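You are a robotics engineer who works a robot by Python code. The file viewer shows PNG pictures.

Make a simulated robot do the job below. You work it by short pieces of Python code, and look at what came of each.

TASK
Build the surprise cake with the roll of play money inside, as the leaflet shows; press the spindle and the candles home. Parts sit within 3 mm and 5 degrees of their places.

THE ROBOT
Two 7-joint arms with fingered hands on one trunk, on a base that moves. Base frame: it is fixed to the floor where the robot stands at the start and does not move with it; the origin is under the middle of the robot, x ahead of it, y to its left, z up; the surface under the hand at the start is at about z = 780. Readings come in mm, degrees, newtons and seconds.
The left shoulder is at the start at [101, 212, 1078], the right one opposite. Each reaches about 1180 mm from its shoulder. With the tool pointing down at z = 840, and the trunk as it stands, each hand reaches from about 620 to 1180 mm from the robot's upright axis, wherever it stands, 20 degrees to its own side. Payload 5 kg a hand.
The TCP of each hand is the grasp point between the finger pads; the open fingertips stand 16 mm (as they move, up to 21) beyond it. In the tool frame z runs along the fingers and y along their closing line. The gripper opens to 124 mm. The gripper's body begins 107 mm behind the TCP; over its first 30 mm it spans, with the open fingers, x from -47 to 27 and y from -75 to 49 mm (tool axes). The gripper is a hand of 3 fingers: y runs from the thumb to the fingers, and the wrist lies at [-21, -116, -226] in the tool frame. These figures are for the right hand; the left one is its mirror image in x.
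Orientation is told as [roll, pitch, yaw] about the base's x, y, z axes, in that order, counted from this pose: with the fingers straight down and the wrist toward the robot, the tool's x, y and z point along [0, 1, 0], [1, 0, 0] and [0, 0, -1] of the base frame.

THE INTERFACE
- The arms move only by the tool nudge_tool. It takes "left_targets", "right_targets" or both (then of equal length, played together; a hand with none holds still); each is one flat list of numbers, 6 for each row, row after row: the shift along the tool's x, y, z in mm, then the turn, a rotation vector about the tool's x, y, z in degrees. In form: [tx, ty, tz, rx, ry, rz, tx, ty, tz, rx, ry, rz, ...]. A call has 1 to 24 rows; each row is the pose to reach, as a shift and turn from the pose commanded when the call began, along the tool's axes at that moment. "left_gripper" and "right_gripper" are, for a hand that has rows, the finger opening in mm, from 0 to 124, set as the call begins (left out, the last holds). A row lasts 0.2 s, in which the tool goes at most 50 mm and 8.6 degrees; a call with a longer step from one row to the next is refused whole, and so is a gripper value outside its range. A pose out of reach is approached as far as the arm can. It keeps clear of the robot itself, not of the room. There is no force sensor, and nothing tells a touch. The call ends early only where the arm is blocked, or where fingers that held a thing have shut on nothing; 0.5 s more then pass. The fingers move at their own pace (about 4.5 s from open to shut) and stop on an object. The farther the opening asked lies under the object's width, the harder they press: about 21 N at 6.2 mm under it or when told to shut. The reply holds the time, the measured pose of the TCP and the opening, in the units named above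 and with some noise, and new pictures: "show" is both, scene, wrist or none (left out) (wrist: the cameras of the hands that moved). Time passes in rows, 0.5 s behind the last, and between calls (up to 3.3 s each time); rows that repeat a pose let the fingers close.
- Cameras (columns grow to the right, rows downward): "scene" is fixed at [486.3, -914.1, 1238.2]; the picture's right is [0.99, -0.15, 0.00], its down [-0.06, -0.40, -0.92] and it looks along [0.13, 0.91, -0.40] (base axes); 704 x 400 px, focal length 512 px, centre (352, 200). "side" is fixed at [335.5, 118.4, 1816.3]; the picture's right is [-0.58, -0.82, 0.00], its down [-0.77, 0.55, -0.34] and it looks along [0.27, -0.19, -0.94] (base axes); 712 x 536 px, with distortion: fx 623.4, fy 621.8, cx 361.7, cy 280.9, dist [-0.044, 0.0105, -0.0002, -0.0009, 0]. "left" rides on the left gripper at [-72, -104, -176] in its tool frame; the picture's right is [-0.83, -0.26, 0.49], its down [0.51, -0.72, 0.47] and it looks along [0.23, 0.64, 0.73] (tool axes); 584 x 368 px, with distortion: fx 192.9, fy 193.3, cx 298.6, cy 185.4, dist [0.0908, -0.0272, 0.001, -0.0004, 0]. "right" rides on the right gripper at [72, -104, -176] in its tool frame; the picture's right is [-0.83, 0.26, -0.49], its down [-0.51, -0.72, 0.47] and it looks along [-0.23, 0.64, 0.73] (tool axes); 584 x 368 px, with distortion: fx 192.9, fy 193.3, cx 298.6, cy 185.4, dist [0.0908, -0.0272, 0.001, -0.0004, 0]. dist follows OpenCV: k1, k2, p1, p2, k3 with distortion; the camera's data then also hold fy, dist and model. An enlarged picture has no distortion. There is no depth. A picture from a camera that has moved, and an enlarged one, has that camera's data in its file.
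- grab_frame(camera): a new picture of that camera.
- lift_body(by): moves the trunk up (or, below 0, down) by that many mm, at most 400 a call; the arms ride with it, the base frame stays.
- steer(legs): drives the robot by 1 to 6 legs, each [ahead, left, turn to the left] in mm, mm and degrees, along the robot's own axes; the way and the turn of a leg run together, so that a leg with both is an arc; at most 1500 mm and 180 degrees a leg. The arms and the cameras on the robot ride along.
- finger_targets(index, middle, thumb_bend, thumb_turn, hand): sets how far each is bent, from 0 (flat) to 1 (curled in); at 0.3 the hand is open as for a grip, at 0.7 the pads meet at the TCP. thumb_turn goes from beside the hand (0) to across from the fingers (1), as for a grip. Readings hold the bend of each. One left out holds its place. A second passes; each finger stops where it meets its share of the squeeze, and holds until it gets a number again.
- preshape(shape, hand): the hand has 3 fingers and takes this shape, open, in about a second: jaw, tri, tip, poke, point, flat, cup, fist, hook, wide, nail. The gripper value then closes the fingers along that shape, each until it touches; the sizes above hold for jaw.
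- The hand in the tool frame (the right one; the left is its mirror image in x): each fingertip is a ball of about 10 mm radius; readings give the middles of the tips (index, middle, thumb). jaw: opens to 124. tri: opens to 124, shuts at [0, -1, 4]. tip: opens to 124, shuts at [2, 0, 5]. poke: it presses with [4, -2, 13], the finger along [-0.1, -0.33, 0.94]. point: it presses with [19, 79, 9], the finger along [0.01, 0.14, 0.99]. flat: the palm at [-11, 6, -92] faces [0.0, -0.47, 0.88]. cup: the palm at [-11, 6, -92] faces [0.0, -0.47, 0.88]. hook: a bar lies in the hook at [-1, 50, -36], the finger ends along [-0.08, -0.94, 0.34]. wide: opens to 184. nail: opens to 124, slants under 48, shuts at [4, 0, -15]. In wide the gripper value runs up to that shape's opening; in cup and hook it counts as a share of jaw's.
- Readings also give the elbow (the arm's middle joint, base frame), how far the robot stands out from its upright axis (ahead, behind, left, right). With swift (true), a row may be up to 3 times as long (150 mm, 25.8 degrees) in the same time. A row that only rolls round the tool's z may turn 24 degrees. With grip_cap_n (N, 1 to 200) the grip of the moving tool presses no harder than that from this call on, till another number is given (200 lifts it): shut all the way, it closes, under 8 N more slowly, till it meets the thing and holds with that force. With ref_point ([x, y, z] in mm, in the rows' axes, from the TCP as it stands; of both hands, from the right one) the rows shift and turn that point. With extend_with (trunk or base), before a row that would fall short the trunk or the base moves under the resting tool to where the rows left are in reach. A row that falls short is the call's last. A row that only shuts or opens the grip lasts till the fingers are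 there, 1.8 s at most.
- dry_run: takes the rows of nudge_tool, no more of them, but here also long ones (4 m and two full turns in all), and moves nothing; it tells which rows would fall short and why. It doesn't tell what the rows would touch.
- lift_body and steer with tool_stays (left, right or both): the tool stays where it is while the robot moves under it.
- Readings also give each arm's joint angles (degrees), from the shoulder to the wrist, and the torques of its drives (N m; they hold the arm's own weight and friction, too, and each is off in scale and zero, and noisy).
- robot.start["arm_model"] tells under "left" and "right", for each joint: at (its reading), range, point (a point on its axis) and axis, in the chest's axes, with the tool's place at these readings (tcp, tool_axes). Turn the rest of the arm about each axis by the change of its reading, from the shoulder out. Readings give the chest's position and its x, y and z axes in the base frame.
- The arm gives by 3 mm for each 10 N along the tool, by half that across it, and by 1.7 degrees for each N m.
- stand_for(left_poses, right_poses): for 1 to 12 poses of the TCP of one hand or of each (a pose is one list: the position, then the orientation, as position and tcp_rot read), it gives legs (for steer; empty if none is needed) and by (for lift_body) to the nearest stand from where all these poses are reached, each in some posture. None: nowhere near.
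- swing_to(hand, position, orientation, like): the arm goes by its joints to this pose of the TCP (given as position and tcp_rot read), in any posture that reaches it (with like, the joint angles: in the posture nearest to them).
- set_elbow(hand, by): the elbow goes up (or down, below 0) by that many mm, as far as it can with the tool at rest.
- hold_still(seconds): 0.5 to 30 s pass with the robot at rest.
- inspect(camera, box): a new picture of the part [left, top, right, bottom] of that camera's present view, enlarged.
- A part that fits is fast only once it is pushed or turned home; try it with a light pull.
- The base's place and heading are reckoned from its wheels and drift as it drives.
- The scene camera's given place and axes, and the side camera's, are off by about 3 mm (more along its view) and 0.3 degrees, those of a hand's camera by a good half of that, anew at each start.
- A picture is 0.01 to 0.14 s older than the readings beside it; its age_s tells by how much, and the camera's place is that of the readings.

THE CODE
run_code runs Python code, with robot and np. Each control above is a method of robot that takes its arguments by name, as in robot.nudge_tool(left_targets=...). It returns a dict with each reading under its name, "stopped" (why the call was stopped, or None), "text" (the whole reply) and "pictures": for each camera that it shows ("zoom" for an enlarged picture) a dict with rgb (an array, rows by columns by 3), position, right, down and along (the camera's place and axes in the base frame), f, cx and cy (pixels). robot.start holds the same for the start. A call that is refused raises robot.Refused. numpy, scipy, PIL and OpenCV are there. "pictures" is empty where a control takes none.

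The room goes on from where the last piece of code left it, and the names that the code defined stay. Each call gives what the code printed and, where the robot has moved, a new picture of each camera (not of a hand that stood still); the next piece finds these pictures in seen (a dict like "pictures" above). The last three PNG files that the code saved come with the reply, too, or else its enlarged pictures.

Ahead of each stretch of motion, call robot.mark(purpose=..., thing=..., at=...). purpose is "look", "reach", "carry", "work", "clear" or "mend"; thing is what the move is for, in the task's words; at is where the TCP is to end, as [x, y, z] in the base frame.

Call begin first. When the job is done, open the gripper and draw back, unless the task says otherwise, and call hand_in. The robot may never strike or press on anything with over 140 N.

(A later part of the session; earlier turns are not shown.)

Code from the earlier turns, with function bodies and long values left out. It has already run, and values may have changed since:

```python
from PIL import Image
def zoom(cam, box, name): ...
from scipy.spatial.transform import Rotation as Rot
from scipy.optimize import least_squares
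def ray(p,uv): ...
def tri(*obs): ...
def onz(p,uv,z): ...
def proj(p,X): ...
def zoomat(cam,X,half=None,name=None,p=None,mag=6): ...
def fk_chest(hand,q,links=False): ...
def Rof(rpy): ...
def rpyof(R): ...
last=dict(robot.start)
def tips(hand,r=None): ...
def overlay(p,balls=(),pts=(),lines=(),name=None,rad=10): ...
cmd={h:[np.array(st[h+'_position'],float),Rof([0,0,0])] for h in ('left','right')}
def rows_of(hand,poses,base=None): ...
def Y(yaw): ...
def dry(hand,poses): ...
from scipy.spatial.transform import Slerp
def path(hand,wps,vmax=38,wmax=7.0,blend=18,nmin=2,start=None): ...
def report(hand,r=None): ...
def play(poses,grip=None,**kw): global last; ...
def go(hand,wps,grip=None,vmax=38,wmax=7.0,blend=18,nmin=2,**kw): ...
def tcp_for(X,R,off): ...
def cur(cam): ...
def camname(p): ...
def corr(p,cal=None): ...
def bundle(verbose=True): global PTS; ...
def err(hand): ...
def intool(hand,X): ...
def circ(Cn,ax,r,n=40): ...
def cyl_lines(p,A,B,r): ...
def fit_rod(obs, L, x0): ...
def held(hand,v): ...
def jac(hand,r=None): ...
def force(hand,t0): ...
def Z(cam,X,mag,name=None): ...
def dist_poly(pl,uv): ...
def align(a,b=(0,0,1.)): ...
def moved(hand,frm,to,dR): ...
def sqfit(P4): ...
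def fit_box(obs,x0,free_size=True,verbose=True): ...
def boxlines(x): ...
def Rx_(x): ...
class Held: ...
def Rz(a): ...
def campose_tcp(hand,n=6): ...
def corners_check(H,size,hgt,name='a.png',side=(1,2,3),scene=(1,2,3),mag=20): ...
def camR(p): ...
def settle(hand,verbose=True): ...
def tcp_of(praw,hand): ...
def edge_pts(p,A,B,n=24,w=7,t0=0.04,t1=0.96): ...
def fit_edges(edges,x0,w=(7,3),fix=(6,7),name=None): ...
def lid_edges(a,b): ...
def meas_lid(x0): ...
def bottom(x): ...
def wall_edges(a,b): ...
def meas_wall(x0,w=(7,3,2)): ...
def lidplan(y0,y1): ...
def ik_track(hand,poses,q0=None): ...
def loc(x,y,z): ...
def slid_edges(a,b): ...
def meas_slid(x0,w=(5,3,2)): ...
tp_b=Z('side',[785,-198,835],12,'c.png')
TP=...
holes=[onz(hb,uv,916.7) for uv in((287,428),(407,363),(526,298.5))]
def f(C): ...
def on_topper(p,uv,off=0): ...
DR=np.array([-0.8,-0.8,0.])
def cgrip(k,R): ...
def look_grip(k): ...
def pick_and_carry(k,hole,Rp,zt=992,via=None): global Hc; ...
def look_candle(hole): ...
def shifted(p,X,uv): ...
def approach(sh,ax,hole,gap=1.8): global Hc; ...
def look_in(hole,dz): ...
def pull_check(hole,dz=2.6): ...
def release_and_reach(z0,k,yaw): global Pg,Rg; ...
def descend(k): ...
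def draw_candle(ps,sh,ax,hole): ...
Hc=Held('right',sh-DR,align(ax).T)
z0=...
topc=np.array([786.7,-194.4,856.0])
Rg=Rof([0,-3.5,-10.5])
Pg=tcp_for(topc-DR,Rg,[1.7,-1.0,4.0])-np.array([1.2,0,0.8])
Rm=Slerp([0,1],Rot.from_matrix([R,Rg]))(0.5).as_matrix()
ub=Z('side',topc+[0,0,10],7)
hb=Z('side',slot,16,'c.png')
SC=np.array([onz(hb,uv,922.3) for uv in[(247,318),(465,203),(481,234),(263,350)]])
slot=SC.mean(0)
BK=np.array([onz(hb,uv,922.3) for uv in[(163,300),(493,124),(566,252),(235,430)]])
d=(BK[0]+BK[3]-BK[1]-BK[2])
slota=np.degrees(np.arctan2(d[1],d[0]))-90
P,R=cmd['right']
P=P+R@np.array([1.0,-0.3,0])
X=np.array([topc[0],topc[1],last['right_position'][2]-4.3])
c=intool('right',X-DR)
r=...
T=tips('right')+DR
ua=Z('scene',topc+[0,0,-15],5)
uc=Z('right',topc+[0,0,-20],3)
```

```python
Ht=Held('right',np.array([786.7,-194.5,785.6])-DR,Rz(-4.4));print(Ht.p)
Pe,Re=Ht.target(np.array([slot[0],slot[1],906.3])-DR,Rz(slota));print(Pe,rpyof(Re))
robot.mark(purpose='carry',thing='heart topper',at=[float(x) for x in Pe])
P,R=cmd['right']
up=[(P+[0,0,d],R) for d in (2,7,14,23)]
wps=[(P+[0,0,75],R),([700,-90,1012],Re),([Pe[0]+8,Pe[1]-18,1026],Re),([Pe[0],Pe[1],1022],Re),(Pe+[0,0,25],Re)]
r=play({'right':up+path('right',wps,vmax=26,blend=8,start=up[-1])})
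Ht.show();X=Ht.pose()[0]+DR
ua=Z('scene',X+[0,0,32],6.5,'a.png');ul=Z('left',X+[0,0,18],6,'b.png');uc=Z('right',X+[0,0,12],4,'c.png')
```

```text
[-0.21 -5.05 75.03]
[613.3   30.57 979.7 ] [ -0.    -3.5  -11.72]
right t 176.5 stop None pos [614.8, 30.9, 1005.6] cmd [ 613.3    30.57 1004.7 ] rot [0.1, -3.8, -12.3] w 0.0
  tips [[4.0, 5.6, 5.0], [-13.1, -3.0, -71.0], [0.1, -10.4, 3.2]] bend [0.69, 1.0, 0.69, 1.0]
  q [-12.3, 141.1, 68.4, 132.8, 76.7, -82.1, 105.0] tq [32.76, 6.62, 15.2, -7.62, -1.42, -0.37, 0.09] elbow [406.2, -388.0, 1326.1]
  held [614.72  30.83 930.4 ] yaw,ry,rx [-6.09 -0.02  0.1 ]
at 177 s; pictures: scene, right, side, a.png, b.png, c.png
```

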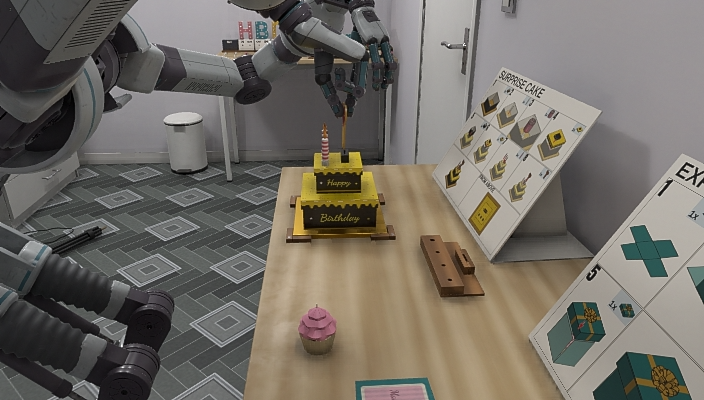

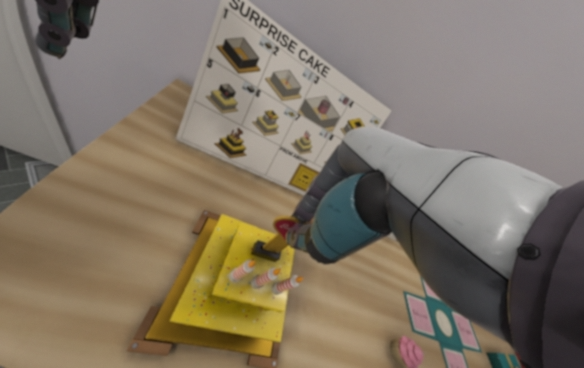

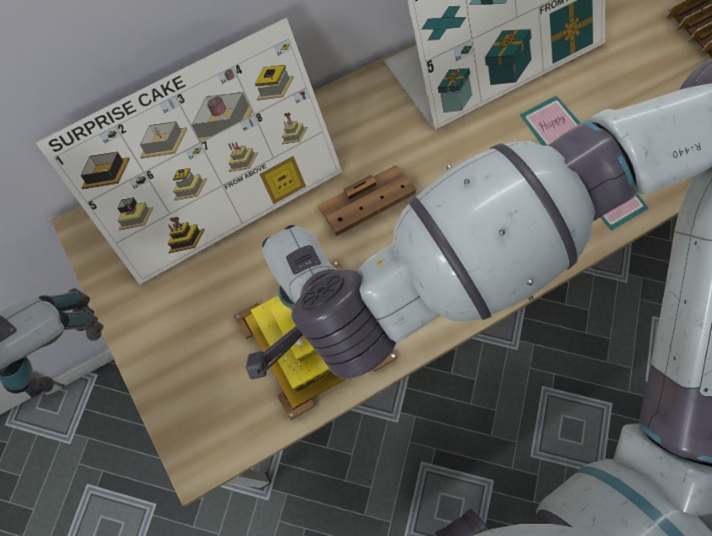

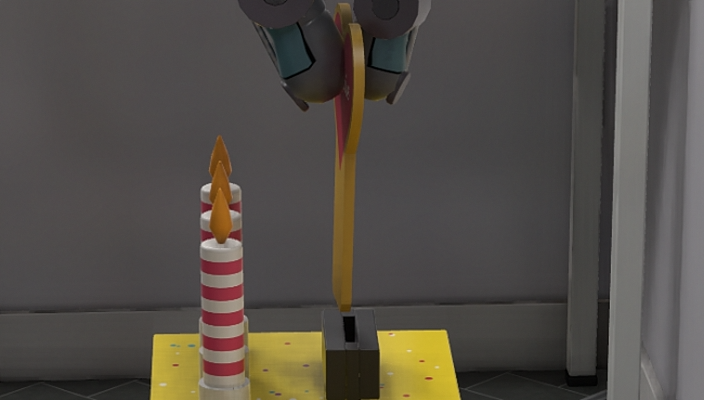

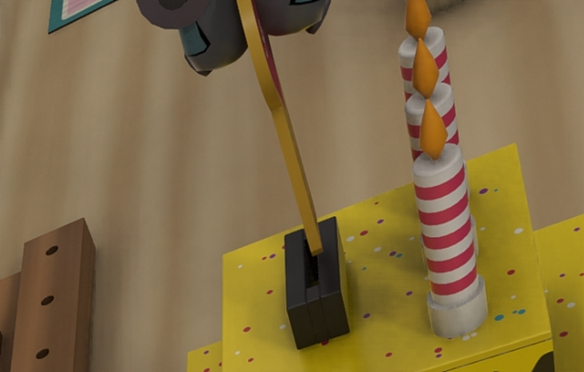

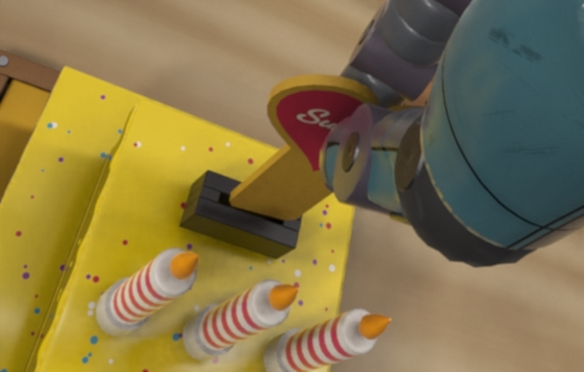

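```python
X=slot+[0,0,8]
wa=Z('scene',X,22,'a.png');wl=Z('left',X-[0,0,4],14,'b.png');wc=Z('right',X-[0,0,3],10,'c.png')
for p,n in((wa,'a.png'),(wl,'b.png'),(wc,'c.png')):
    Image.fromarray((255*np.clip(p['rgb']/255*1.5,0,1)**0.8).astype(np.uint8)).save(n)
    print(np.round(proj(p,BK)).tolist(),np.round(proj(p,SC)).tolist())
```

```text
[[409.0, 214.0], [423.0, 312.0], [293.0, 314.0], [283.0, 216.0]] [[364.0, 231.0], [371.0, 296.0], [340.0, 296.0], [333.0, 231.0]]
[[242.0, 320.0], [237.0, 148.0], [355.0, 103.0], [366.0, 276.0]] [[287.0, 273.0], [283.0, 159.0], [311.0, 149.0], [316.0, 263.0]]
[[167.0, 101.0], [406.0, 189.0], [386.0, 297.0], [137.0, 210.0]] [[199.0, 156.0], [359.0, 215.0], [352.0, 241.0], [191.0, 182.0]]
at 177 s; pictures: a.png, b.png, c.png
```

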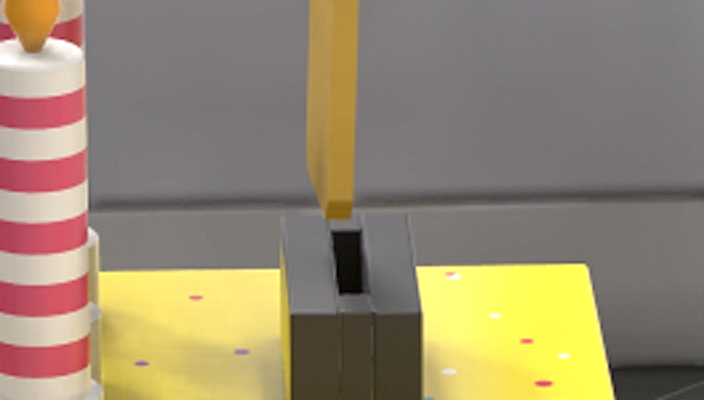

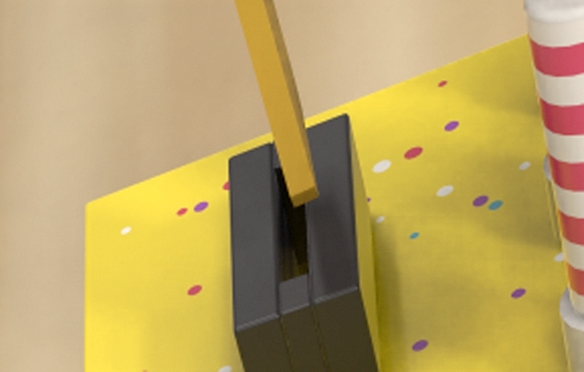

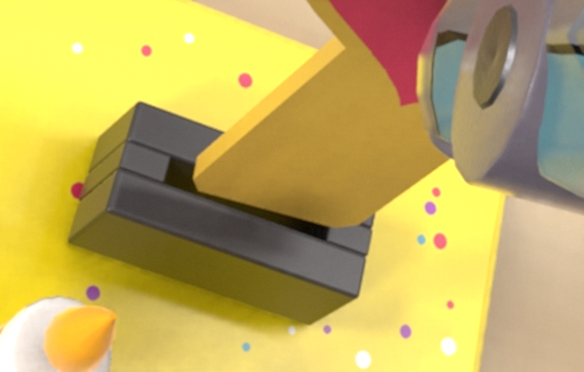

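```python
def retrans(ps,Xs,uvs):
    p=ps[0]
    def f(t):
        q=dict(p);q['position']=p['position']+t;return np.r_[(proj(q,Xs)-np.array(uvs)).ravel(),t*0.3]
    t=least_squares(f,np.zeros(3)).x;print('cam shift',t,np.round(f(t),1))
    return [dict(q,position=q['position']+t) for q in ps]
wa2,ua2=retrans([wa,ua],BK,[(407,214),(422,311),(290,313),(280,215)])
wl2,ul2=retrans([wl,ul],BK,[(234,330),(229,159),(348,113),(358,287)])
wc2,uc2=retrans([wc,uc],BK[[0,2,3]],[(139,101),(359,296),(108,210)])
def tpt(x,k):
    sx,sy,kind=k
    yz={'b':(x[8],0),'c':(12,x[7]),'n':(12,x[6]),'r':(0,x[6]-9.5)}[kind]
    return x[:3]+Rx_(x)@np.array([1.5*sx,sy*yz[0],yz[1]])
def fit_top(obs,x0,fixed=False):
    x0=np.array(x0,float)
    def f(x): return np.concatenate([(proj(p,tpt(x,k))[0]-uv)*((x[:3]-p['position'])@p['along'])/p['f']*w for p,uv,k,w in obs]+[(x[6:]-x0[6:])*(10 if fixed else 0.02),(x[3:6]-x0[3:6])*0.02])
    s=least_squares(f,x0);print(s.x,'res',s.fun);return s.x
def top_lines(x): return [np.array([tpt(x,(sx,sy,k)) for sy,k in((1,'n'),(1,'c'),(1,'b'),(-1,'b'),(-1,'c'),(-1,'n'))]) for sx in(1,-1)]
obs=[(wa2,(326,203),(-1,-1,'c'),1),(wa2,(353,202),(1,-1,'c'),1),(wa2,(326,219),(-1,-1,'b'),1),(wa2,(351,218),(1,-1,'b'),1),(wa2,(306,150),(-1,1,'c'),np.array([1,.05])),
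 (ua2,(345,153),(-1,-1,'n'),1),(ua2,(355,153),(1,-1,'n'),1),(ua2,(340,170),(-1,0,'r'),np.array([1,.2])),
 (wl2,(290,195),(1,1,'c'),1),(wl2,(314,187),(-1,1,'c'),1),(wl2,(293,206),(1,1,'b'),1),(wl2,(317,198),(-1,1,'b'),1),(ul2,(271,110),(1,1,'n'),.5),(ul2,(282,107),(-1,1,'n'),.5),
 (wc2,(196,158),(1,1,'c'),1),(wc2,(194,178),(-1,1,'c'),1),(wc2,(200,190),(-1,1,'b'),.5),(wc2,(328,228),(-1,-1,'b'),.5),(wc2,(358,226),(-1,-1,'c'),1),(wc2,(337,37),(1,1,'n'),1),(wc2,(345,48),(-1,1,'n'),1),(wc2,(402,105),(-1,0,'r'),1)]
xt=fit_top(obs,[613,31,930,0,0,-5.6,48.7,3,10]);print(slot,slota)
for p,n in((wa2,'a.png'),(wl2,'b.png'),(wc2,'c.png')): overlay(p,[],[],top_lines(xt)+[np.vstack([SC,SC[:1]])],name=n)
```

```text
cam shift [ 0.41  0.9  -0.43] [ 0.1 -0.8 -1.1  0.2  0.4  0.3  0.7  0.2  0.1  0.3 -0.1]
cam shift [-1.23 -1.39  0.08] [ 0.4  0.6  0.5 -0.4 -0.9  0.1 -0.  -0.4 -0.4 -0.4  0. ]
cam shift [ 0.29 -3.39  1.59] [ 0.8 -0.5 -0.6  0.9 -0.2 -0.4  0.1 -1.   0.5]
[610.92  30.74 930.77  -0.57   1.4   -0.78  48.49   3.05   9.5 ] res [ 0.34 -0.21  0.08 -0.15 -0.01  0.06 -0.04  0.12 -0.09 -0.04 -0.26  0.09 -0.17  0.05 -0.4   0.27  0.13  0.42  0.12  0.05  0.16  0.08  0.13 -0.27
  0.09  0.41  0.11 -0.    0.13 -0.04 -0.11  0.24  0.14  0.13  0.29 -0.17  0.11 -0.42  1.13 -1.31 -0.34  0.44 -0.44  0.26 -0.    0.   -0.01 -0.01
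  0.03  0.1 ]
[613.39  30.43 922.3 ] -5.615671984910037
at 177 s; pictures: a.png, b.png, c.png
```

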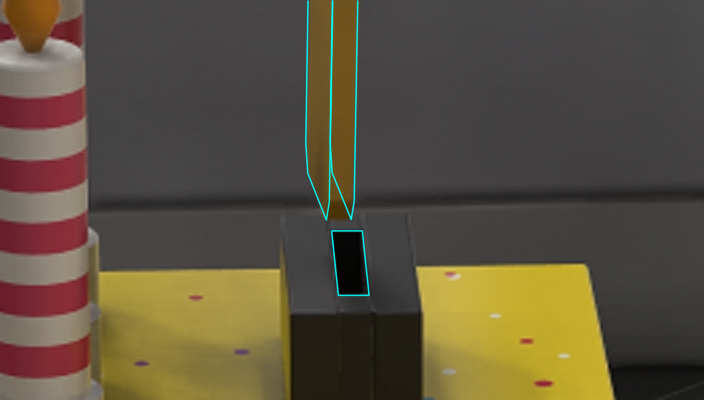

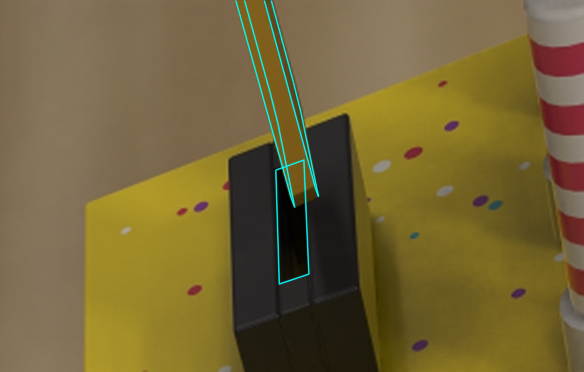

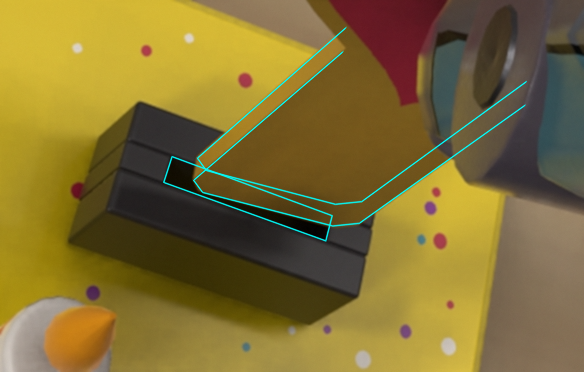

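```python
Ht=Held('right',xt[:3]-DR,Rx_(xt))
P,R=moved('right',xt[:3],[slot[0],slot[1],924.6],Rz(slota)@Rx_(xt).T)
r=go('right',[(P,R)],vmax=2.5,wmax=1.5);Ht.show()
def look_slot(dz=3):
    X=slot+[0,0,dz]
    wa=Z('scene',X+[0,0,3],22);wl=Z('left',X,14);wc=Z('right',X,10)
    for p,n in((wa,'a.png'),(wl,'b.png'),(wc,'c.png')):
        Image.fromarray((255*np.clip(p['rgb']/255*1.5,0,1)**0.8).astype(np.uint8)).save(n)
        print(np.round(proj(p,BK)).tolist())
    return wa,wl,wc
wa,wl,wc=look_slot()
```

```text
right t 178.0 stop None pos [616.4, 30.3, 999.6] cmd [613.89  29.47 998.56] rot [0.8, -4.7, -16.9] w 0.0
  tips [[4.0, 5.6, 5.0], [-13.1, -3.0, -71.0], [0.1, -10.4, 3.2]] bend [0.69, 1.0, 0.69, 1.0]
  q [-12.4, 142.6, 67.5, 133.0, 76.1, -84.1, 110.7] tq [34.29, 6.58, 14.89, -9.11, -1.07, -0.55, 0.15] elbow [414.3, -375.0, 1329.9]
  held [614.77  31.72 924.73] yaw,ry,rx [-5.33  0.37 -0.06]
[[409.0, 198.0], [423.0, 296.0], [293.0, 298.0], [283.0, 200.0]]
[[240.0, 314.0], [235.0, 142.0], [353.0, 96.0], [364.0, 269.0]]
[[164.0, 104.0], [411.0, 173.0], [400.0, 284.0], [142.0, 218.0]]
at 178 s; pictures: scene, right, side, a.png, b.png, c.png
```

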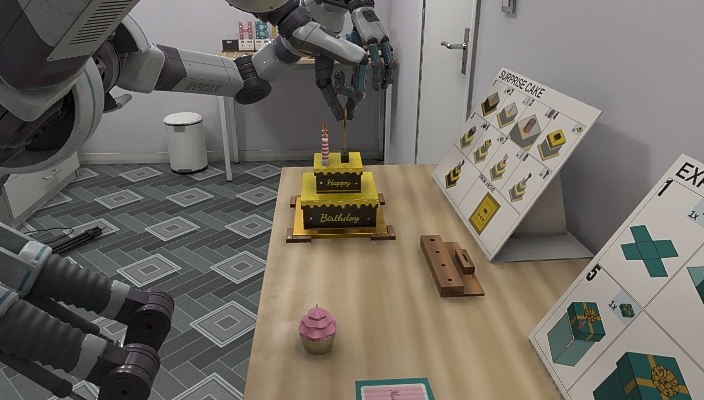

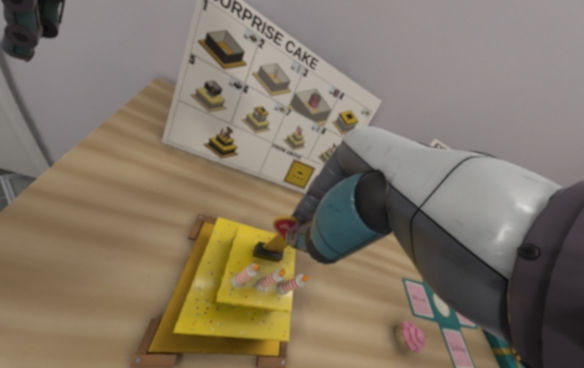

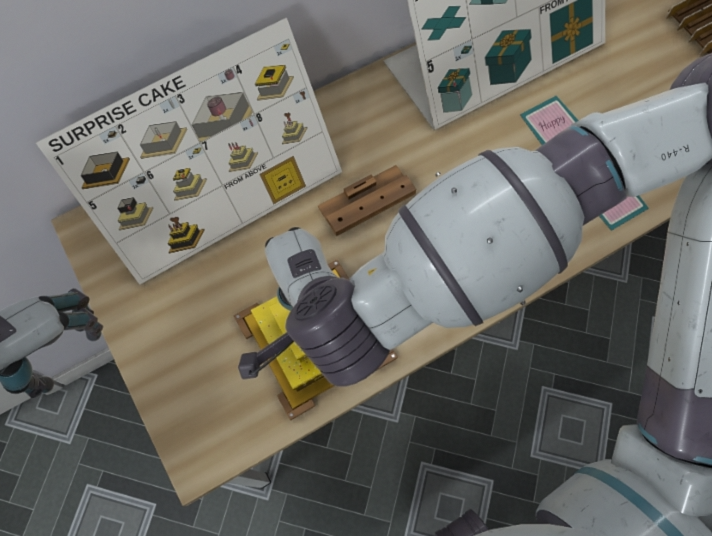

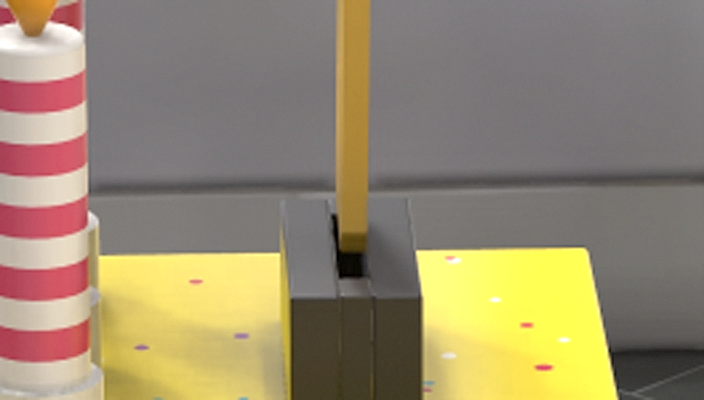

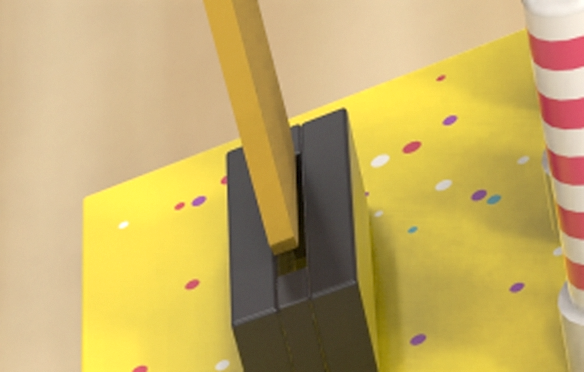

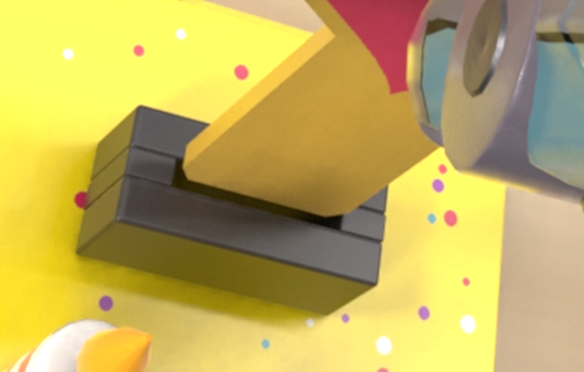

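```python
tq0=np.array(last['right_joint torques'])
P,R=cmd['right'];P=P+[-0.25,-0.4,0]
r=play({'right':[(P-[0,0,d],R) for d in (0.4,1.1,1.9,2.7,3.5,4.3)]});Ht.show();print(force('right',tq0))
wa,wl,wc=look_slot()
```

```text
right t 179.4 stop None pos [615.4, 30.2, 996.6] cmd [613.64  29.07 994.26] rot [0.8, -4.8, -16.8] w 0.0
  tips [[4.0, 5.6, 5.0], [-13.1, -3.0, -71.0], [0.1, -10.4, 3.2]] bend [0.69, 1.0, 0.69, 1.0]
  q [-12.5, 142.6, 67.2, 133.3, 75.7, -84.0, 111.1] tq [31.64, 7.02, 13.07, -6.1, -0.41, -0.42, 0.07] elbow [412.2, -378.2, 1328.9]
  held [613.9   31.58 921.73] yaw,ry,rx [-5.23  0.28 -0.09]
[-1.16 -0.04 -4.56]
[[409.0, 198.0], [423.0, 296.0], [293.0, 298.0], [283.0, 200.0]]
[[241.0, 313.0], [236.0, 142.0], [354.0, 96.0], [365.0, 269.0]]
[[163.0, 104.0], [411.0, 175.0], [400.0, 285.0], [142.0, 218.0]]
at 179 s; pictures: scene, right, side, a.png, b.png, c.png
```

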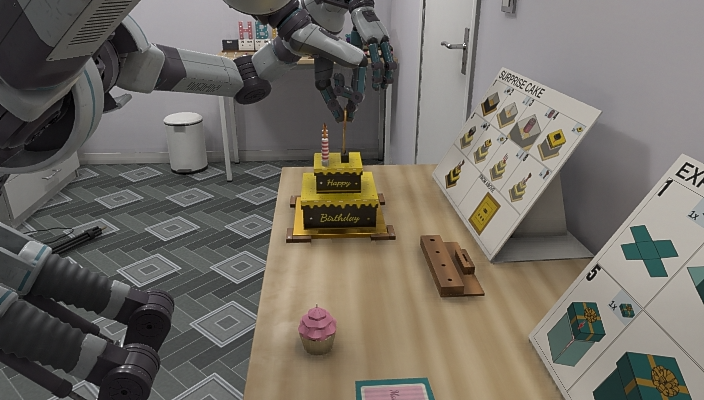

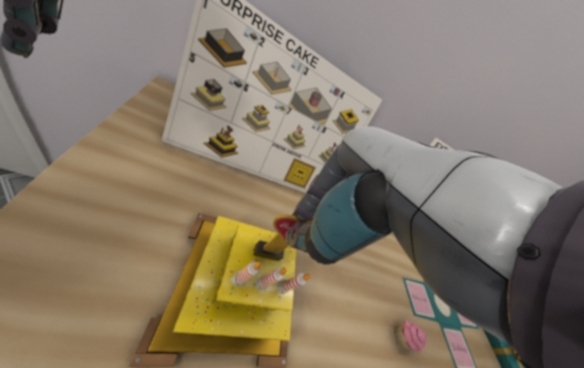

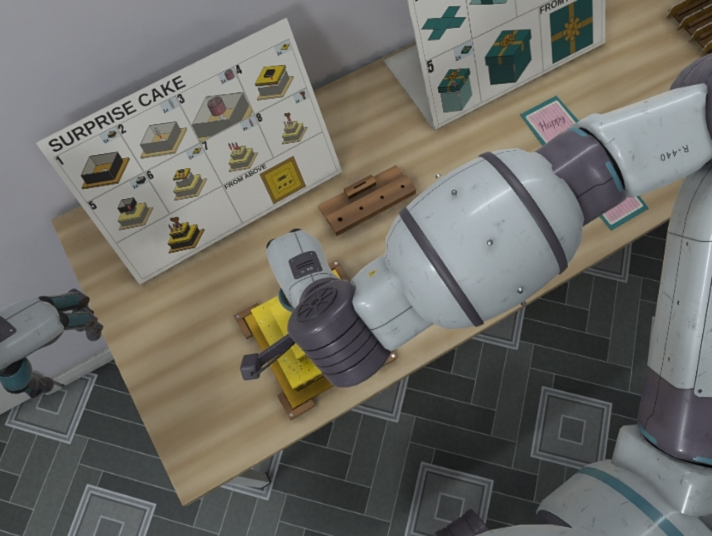

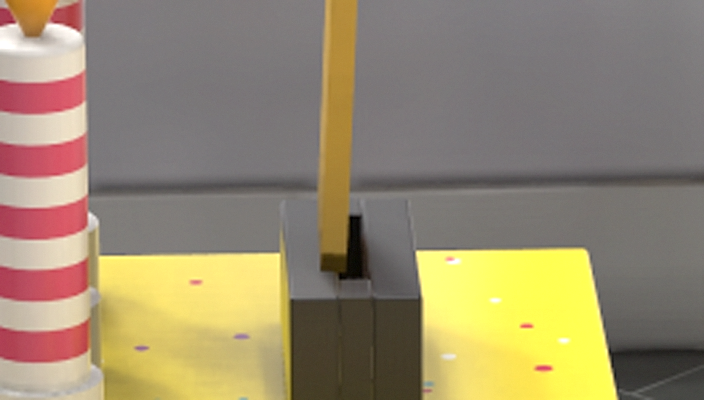

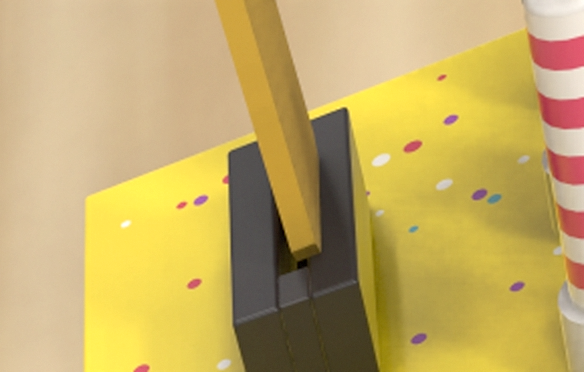

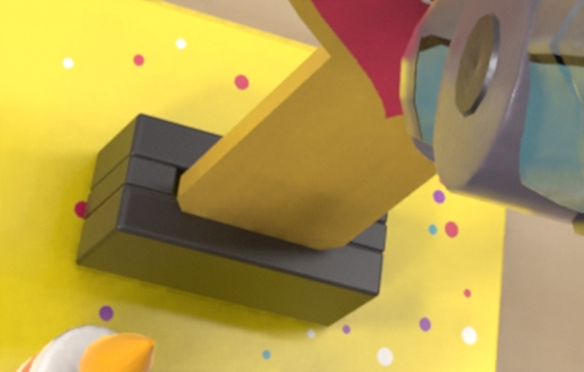

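```python
P,R=cmd['right']
robot.mark(purpose='mend',thing='heart topper',at=[float(x) for x in P+[1.1,0,1.6]])
r=play({'right':[(P+d,R) for d in ([0,0,1.2],[0.5,0,1.7],[1.1,-0.1,1.6])]});Ht.show();print(force('right',tq0))
wa,wl,wc=look_slot()
```

```text
right t 180.4 stop None pos [615.0, 29.9, 996.0] cmd [614.74  28.97 995.86] rot [0.8, -4.7, -16.8] w 0.0
  tips [[4.0, 5.6, 5.0], [-13.1, -3.0, -71.0], [0.1, -10.4, 3.2]] bend [0.69, 1.0, 0.69, 1.0]
  q [-13.1, 142.3, 67.7, 133.2, 75.5, -84.4, 110.7] tq [35.4, 5.97, 15.36, -7.29, -1.09, -0.35, 0.21] elbow [410.4, -376.5, 1326.6]
  held [613.37  31.31 921.13] yaw,ry,rx [-5.23  0.37 -0.06]
[-1.64  0.8   1.59]
[[409.0, 198.0], [423.0, 296.0], [293.0, 298.0], [283.0, 200.0]]
[[241.0, 314.0], [236.0, 142.0], [354.0, 97.0], [365.0, 269.0]]
[[163.0, 104.0], [413.0, 174.0], [402.0, 286.0], [140.0, 219.0]]
at 180 s; pictures: scene, side, a.png, b.png, c.png
```

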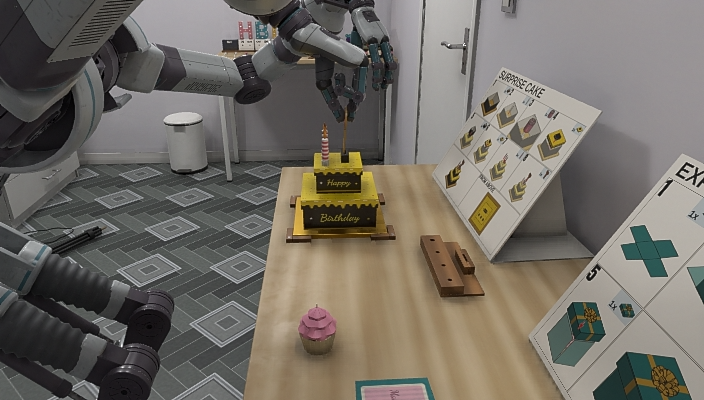

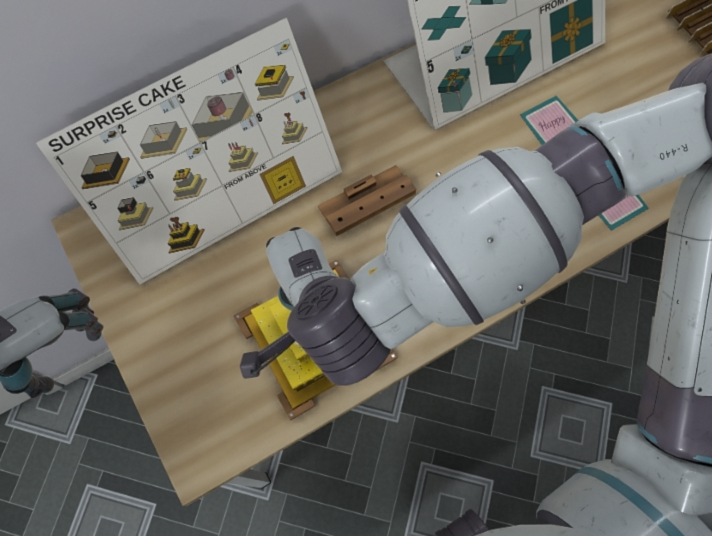

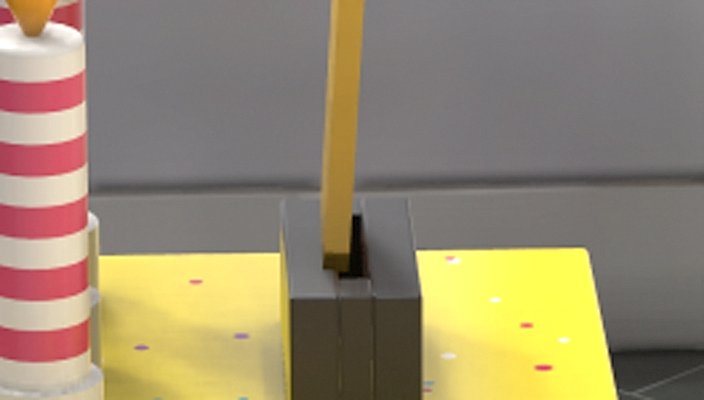

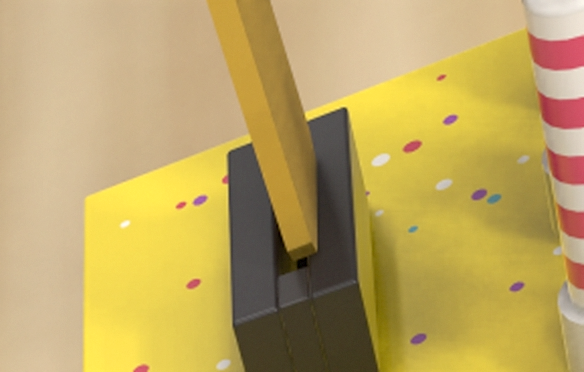

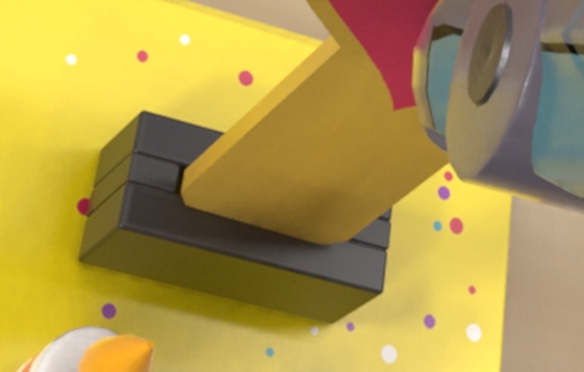

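```python
P,R=cmd['right']
axis=Rz(slota)@np.array([0,1,0.]);dR=Rot.from_rotvec(axis*np.radians(-1.5)).as_matrix()
r=go('right',[(P+[-0.4,0,0.3],dR@R)],vmax=1,wmax=0.6);Ht.show();print(force('right',tq0))
wa,wl,wc=look_slot()
```

```text
right t 181.5 stop None pos [616.2, 28.5, 997.4] cmd [614.34  28.97 996.16] rot [1.0, -6.3, -16.9] w 0.0
  tips [[4.0, 5.6, 5.0], [-13.1, -3.0, -71.0], [0.1, -10.4, 3.2]] bend [0.69, 1.0, 0.69, 1.0]
  q [-12.8, 142.6, 67.4, 134.1, 74.0, -84.8, 112.2] tq [33.48, 5.9, 14.88, -7.8, -1.42, -0.57, 0.13] elbow [413.4, -374.8, 1330.8]
  held [616.65  29.56 922.51] yaw,ry,rx [-5.32 -1.21 -0.33]
[ 0.86 -0.06 -0.43]
[[409.0, 198.0], [423.0, 296.0], [293.0, 298.0], [283.0, 200.0]]
[[241.0, 313.0], [236.0, 142.0], [354.0, 96.0], [365.0, 269.0]]
[[162.0, 105.0], [412.0, 174.0], [402.0, 285.0], [142.0, 219.0]]
at 182 s; pictures: scene, side, a.png, b.png, c.png
```

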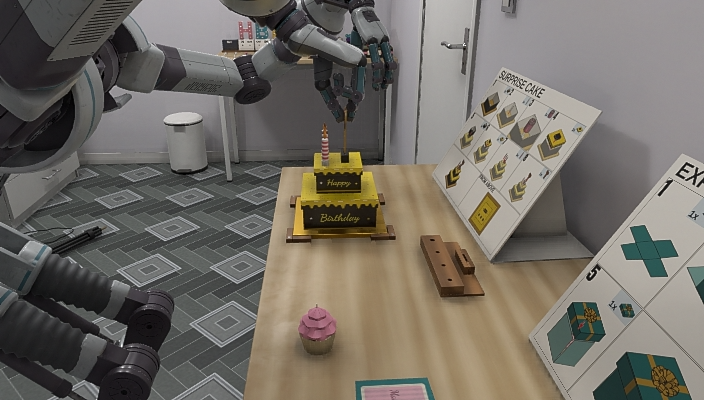

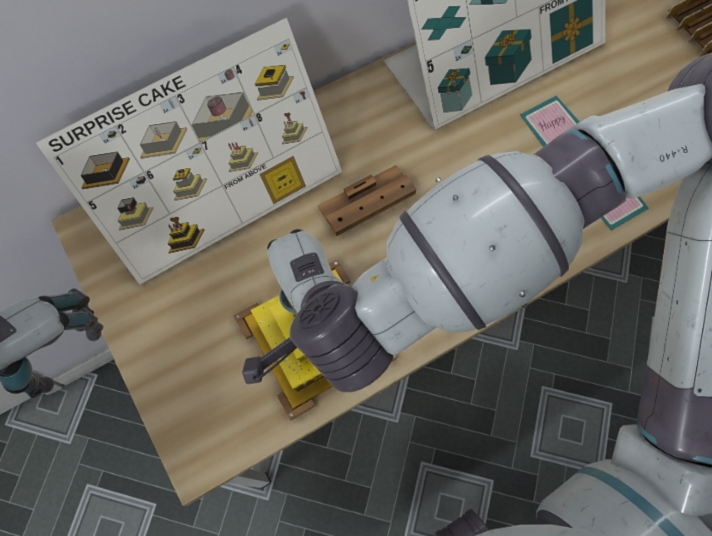

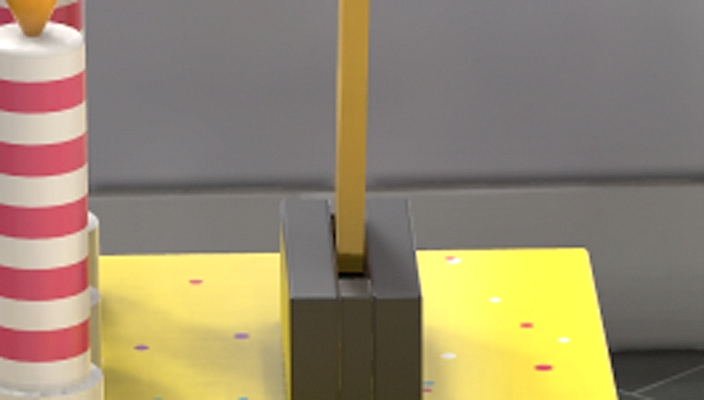

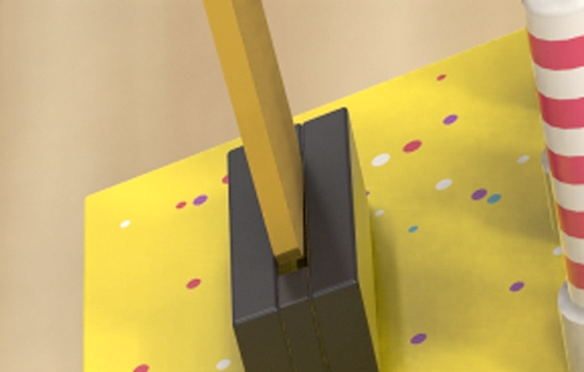

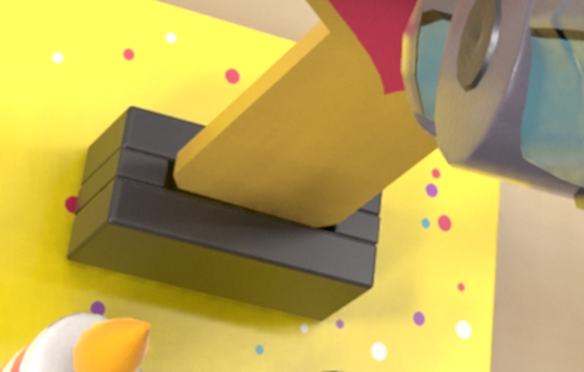

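```python
P,R=cmd['right']
robot.mark(purpose='carry',thing='heart topper',at=[float(x) for x in P-[0,0,16]])
r=play({'right':[(P+[0.1,0,-d],R) for d in (1.2,2.6,4.2)]});Ht.show();print(force('right',tq0))
wa,wl,wc=look_slot()
```

```text
right t 182.3 stop None pos [615.7, 30.2, 994.0] cmd [614.44  28.97 991.96] rot [1.0, -6.2, -16.9] w 0.0
  tips [[4.0, 5.6, 5.0], [-13.1, -3.0, -71.0], [0.1, -10.4, 3.2]] bend [0.69, 1.0, 0.69, 1.0]
  q [-13.1, 142.7, 67.1, 134.2, 73.6, -84.7, 112.4] tq [33.96, 6.46, 15.35, -6.87, -1.27, -0.5, 0.19] elbow [414.9, -375.3, 1329.7]
  held [616.02  31.3  919.11] yaw,ry,rx [-5.32 -1.12 -0.3 ]
[-0.75  0.36  0.64]
[[409.0, 198.0], [423.0, 296.0], [293.0, 298.0], [283.0, 200.0]]
[[242.0, 315.0], [237.0, 143.0], [354.0, 98.0], [365.0, 270.0]]
[[161.0, 104.0], [413.0, 175.0], [403.0, 287.0], [140.0, 219.0]]
at 182 s; pictures: scene, right, side, a.png, b.png, c.png
```

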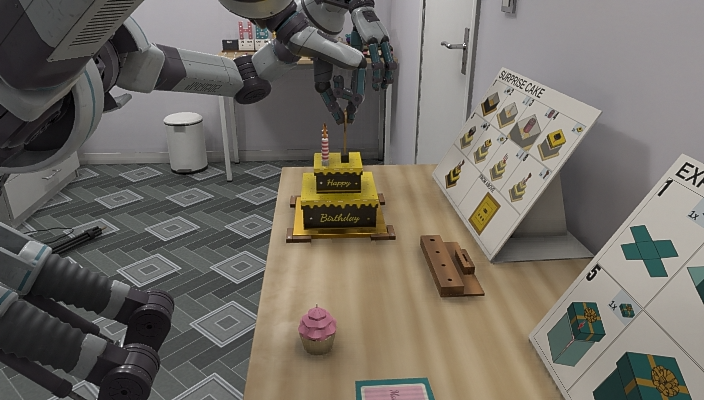

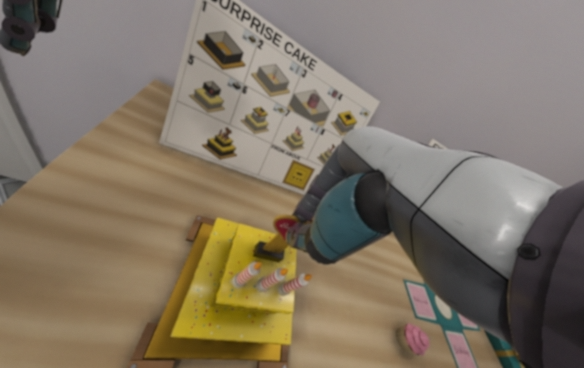

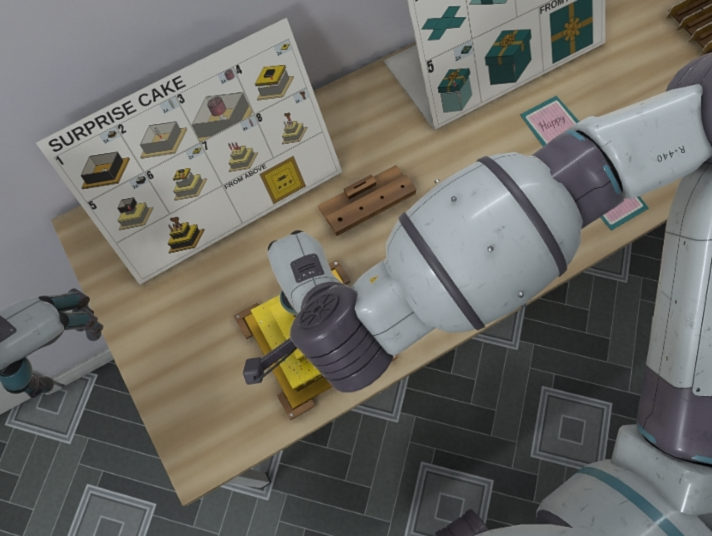

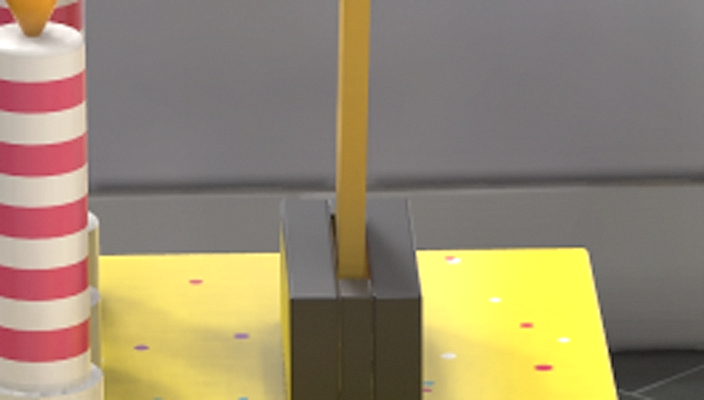

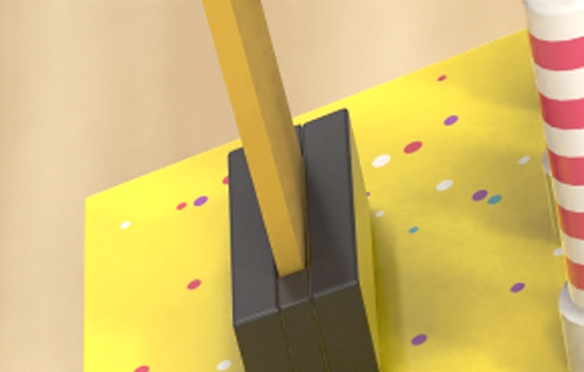

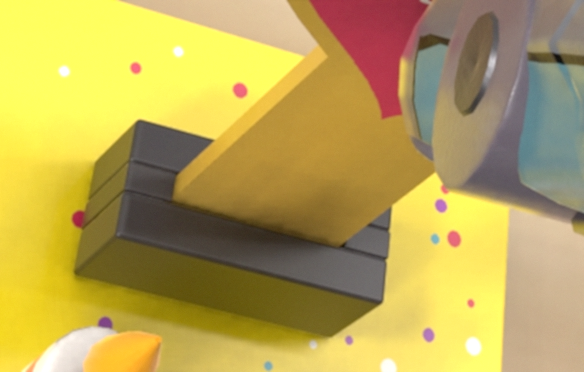

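```python
P,R=cmd['right']
r=go('right',[(P+[-0.9,0,-14.5],R)],vmax=3.5);Ht.show();print(force('right',tq0))
ua=Z('scene',slot+[0,0,35],6)
xg=np.array([slot[0],slot[1],906.3,0,0,slota,*xt[6:]])
overlay(ua,[],[],top_lines(xg),name='a.png');ul=Z('left',slot+[0,0,30],5,'b.png')
```

```text
right t 184.2 stop None pos [613.9, 29.8, 981.3] cmd [613.54  28.97 977.46] rot [1.1, -6.3, -16.9] w 0.0
  tips [[4.0, 5.6, 5.0], [-13.1, -3.0, -71.0], [0.1, -10.4, 3.2]] bend [0.69, 1.0, 0.69, 1.0]
  q [-13.8, 142.9, 66.1, 134.9, 72.1, -84.3, 113.8] tq [31.62, 7.24, 13.36, -6.43, -0.59, -0.41, 0.21] elbow [417.1, -372.9, 1324.7]
  held [614.39  30.98 906.41] yaw,ry,rx [-5.31 -1.24 -0.23]
[-0.42  0.17 -4.1 ]
at 184 s; pictures: scene, right, side, a.png, b.png
```

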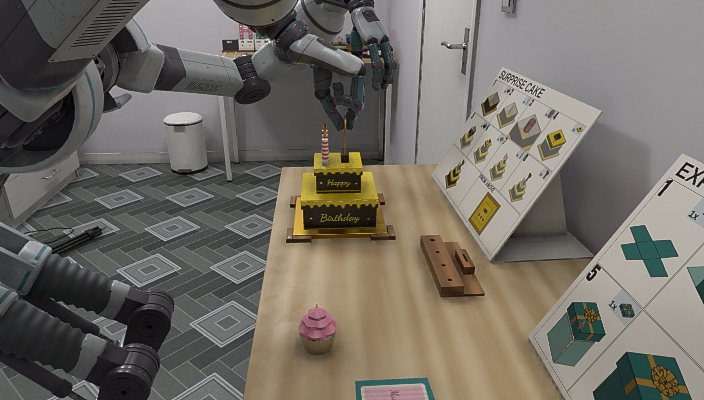

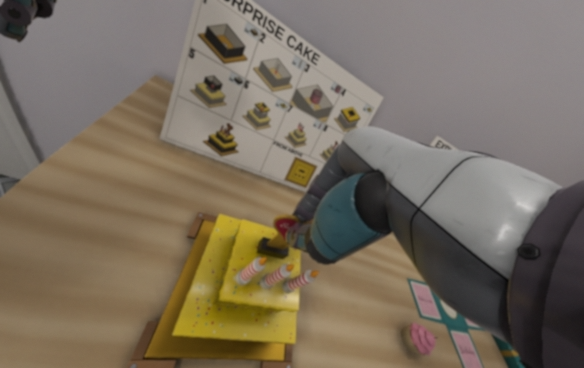

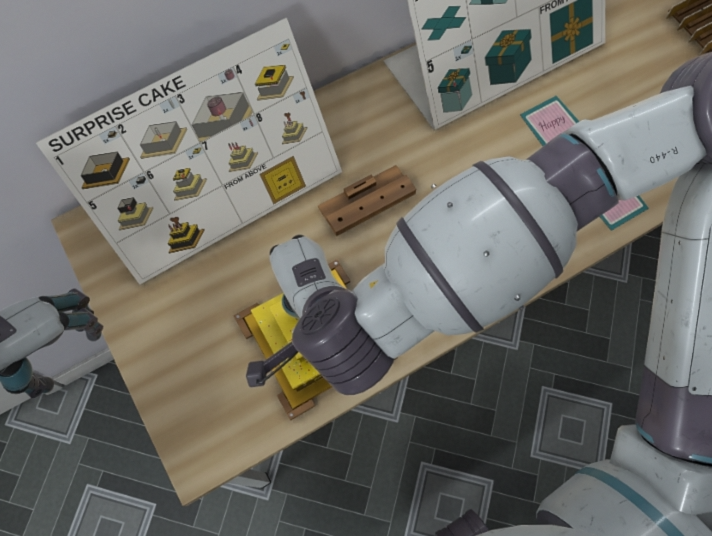

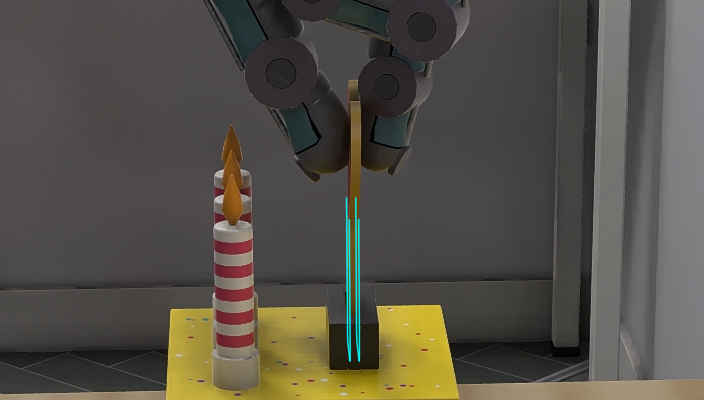

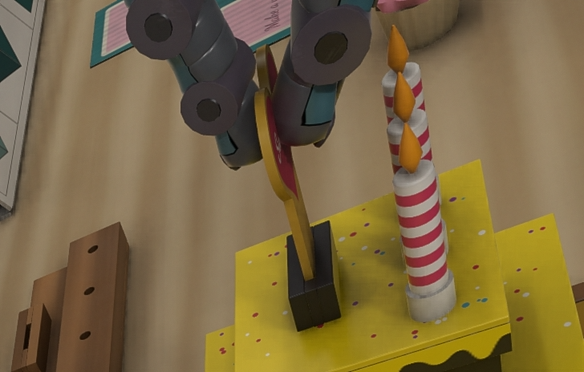

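```python
P,R=cmd['right'];Pend=np.array([610,-260,1090.])
robot.mark(purpose='clear',thing='heart topper',at=[float(x) for x in Pend])
r=play({'right':[(P+[0,0,1.5],R)]*4},{'right':16})
P=cmd['right'][0]
ps=[(P+[0,0,d],R) for d in (3,10,22,38)]
r=play({'right':ps})
r=go('right',[(P+[0,0,75],R),(Pend,Y(10))],grip=110,vmax=26,blend=8)
ua=Z('scene',[600,31,890],3.2,'a.png');ub=Z('side',[600,31,900],3.6,'b.png');ul=Z('left',[600,31,900],2.8,'c.png')
```

```text
right t 185.5 stop None pos [615.4, 28.5, 979.3] cmd [613.54  28.97 978.96] rot [1.0, -6.2, -16.9] w 20.4
  tips [[2.6, 18.7, 4.7], [-11.8, -5.7, -62.6], [0.3, -20.6, 3.1]] bend [0.63, 0.96, 0.63, 1.0]
  q [-13.8, 143.0, 66.1, 134.9, 72.2, -84.3, 113.8] tq [33.27, 5.92, 13.92, -6.82, -1.26, -0.56, 0.14] elbow [419.3, -370.4, 1326.6]
right t 186.9 stop None pos [615.4, 28.5, 1018.2] cmd [ 613.54   28.97 1016.96] rot [1.0, -6.2, -16.9] w 16.9
  tips [[2.3, 17.5, 4.9], [-12.1, -4.7, -57.4], [-0.6, -18.0, 3.6]] bend [0.63, 0.93, 0.65, 1.0]
  q [-10.9, 142.2, 68.5, 133.2, 76.7, -85.1, 110.2] tq [32.94, 6.17, 14.57, -8.27, -1.28, -0.37, 0.3] elbow [404.8, -377.7, 1338.3]
right t 190.3 stop None pos [610.2, -258.4, 1091.3] cmd [ 610. -260. 1090.] rot [0.2, -0.2, 9.5] w 112.0
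  tips [[-0.1, 63.1, 6.7], [-12.1, -4.7, -57.4], [0.1, -65.0, 4.3]] bend [0.34, 0.93, 0.34, 0.98]
  q [-2.2, 100.7, 67.8, 123.4, 92.1, -77.9, 35.4] tq [22.81, 25.72, 17.15, -5.45, -0.55, 1.04, 0.15] elbow [184.9, -577.3, 1163.6]
at 190 s; pictures: scene, right, side, a.png, b.png, c.png
```

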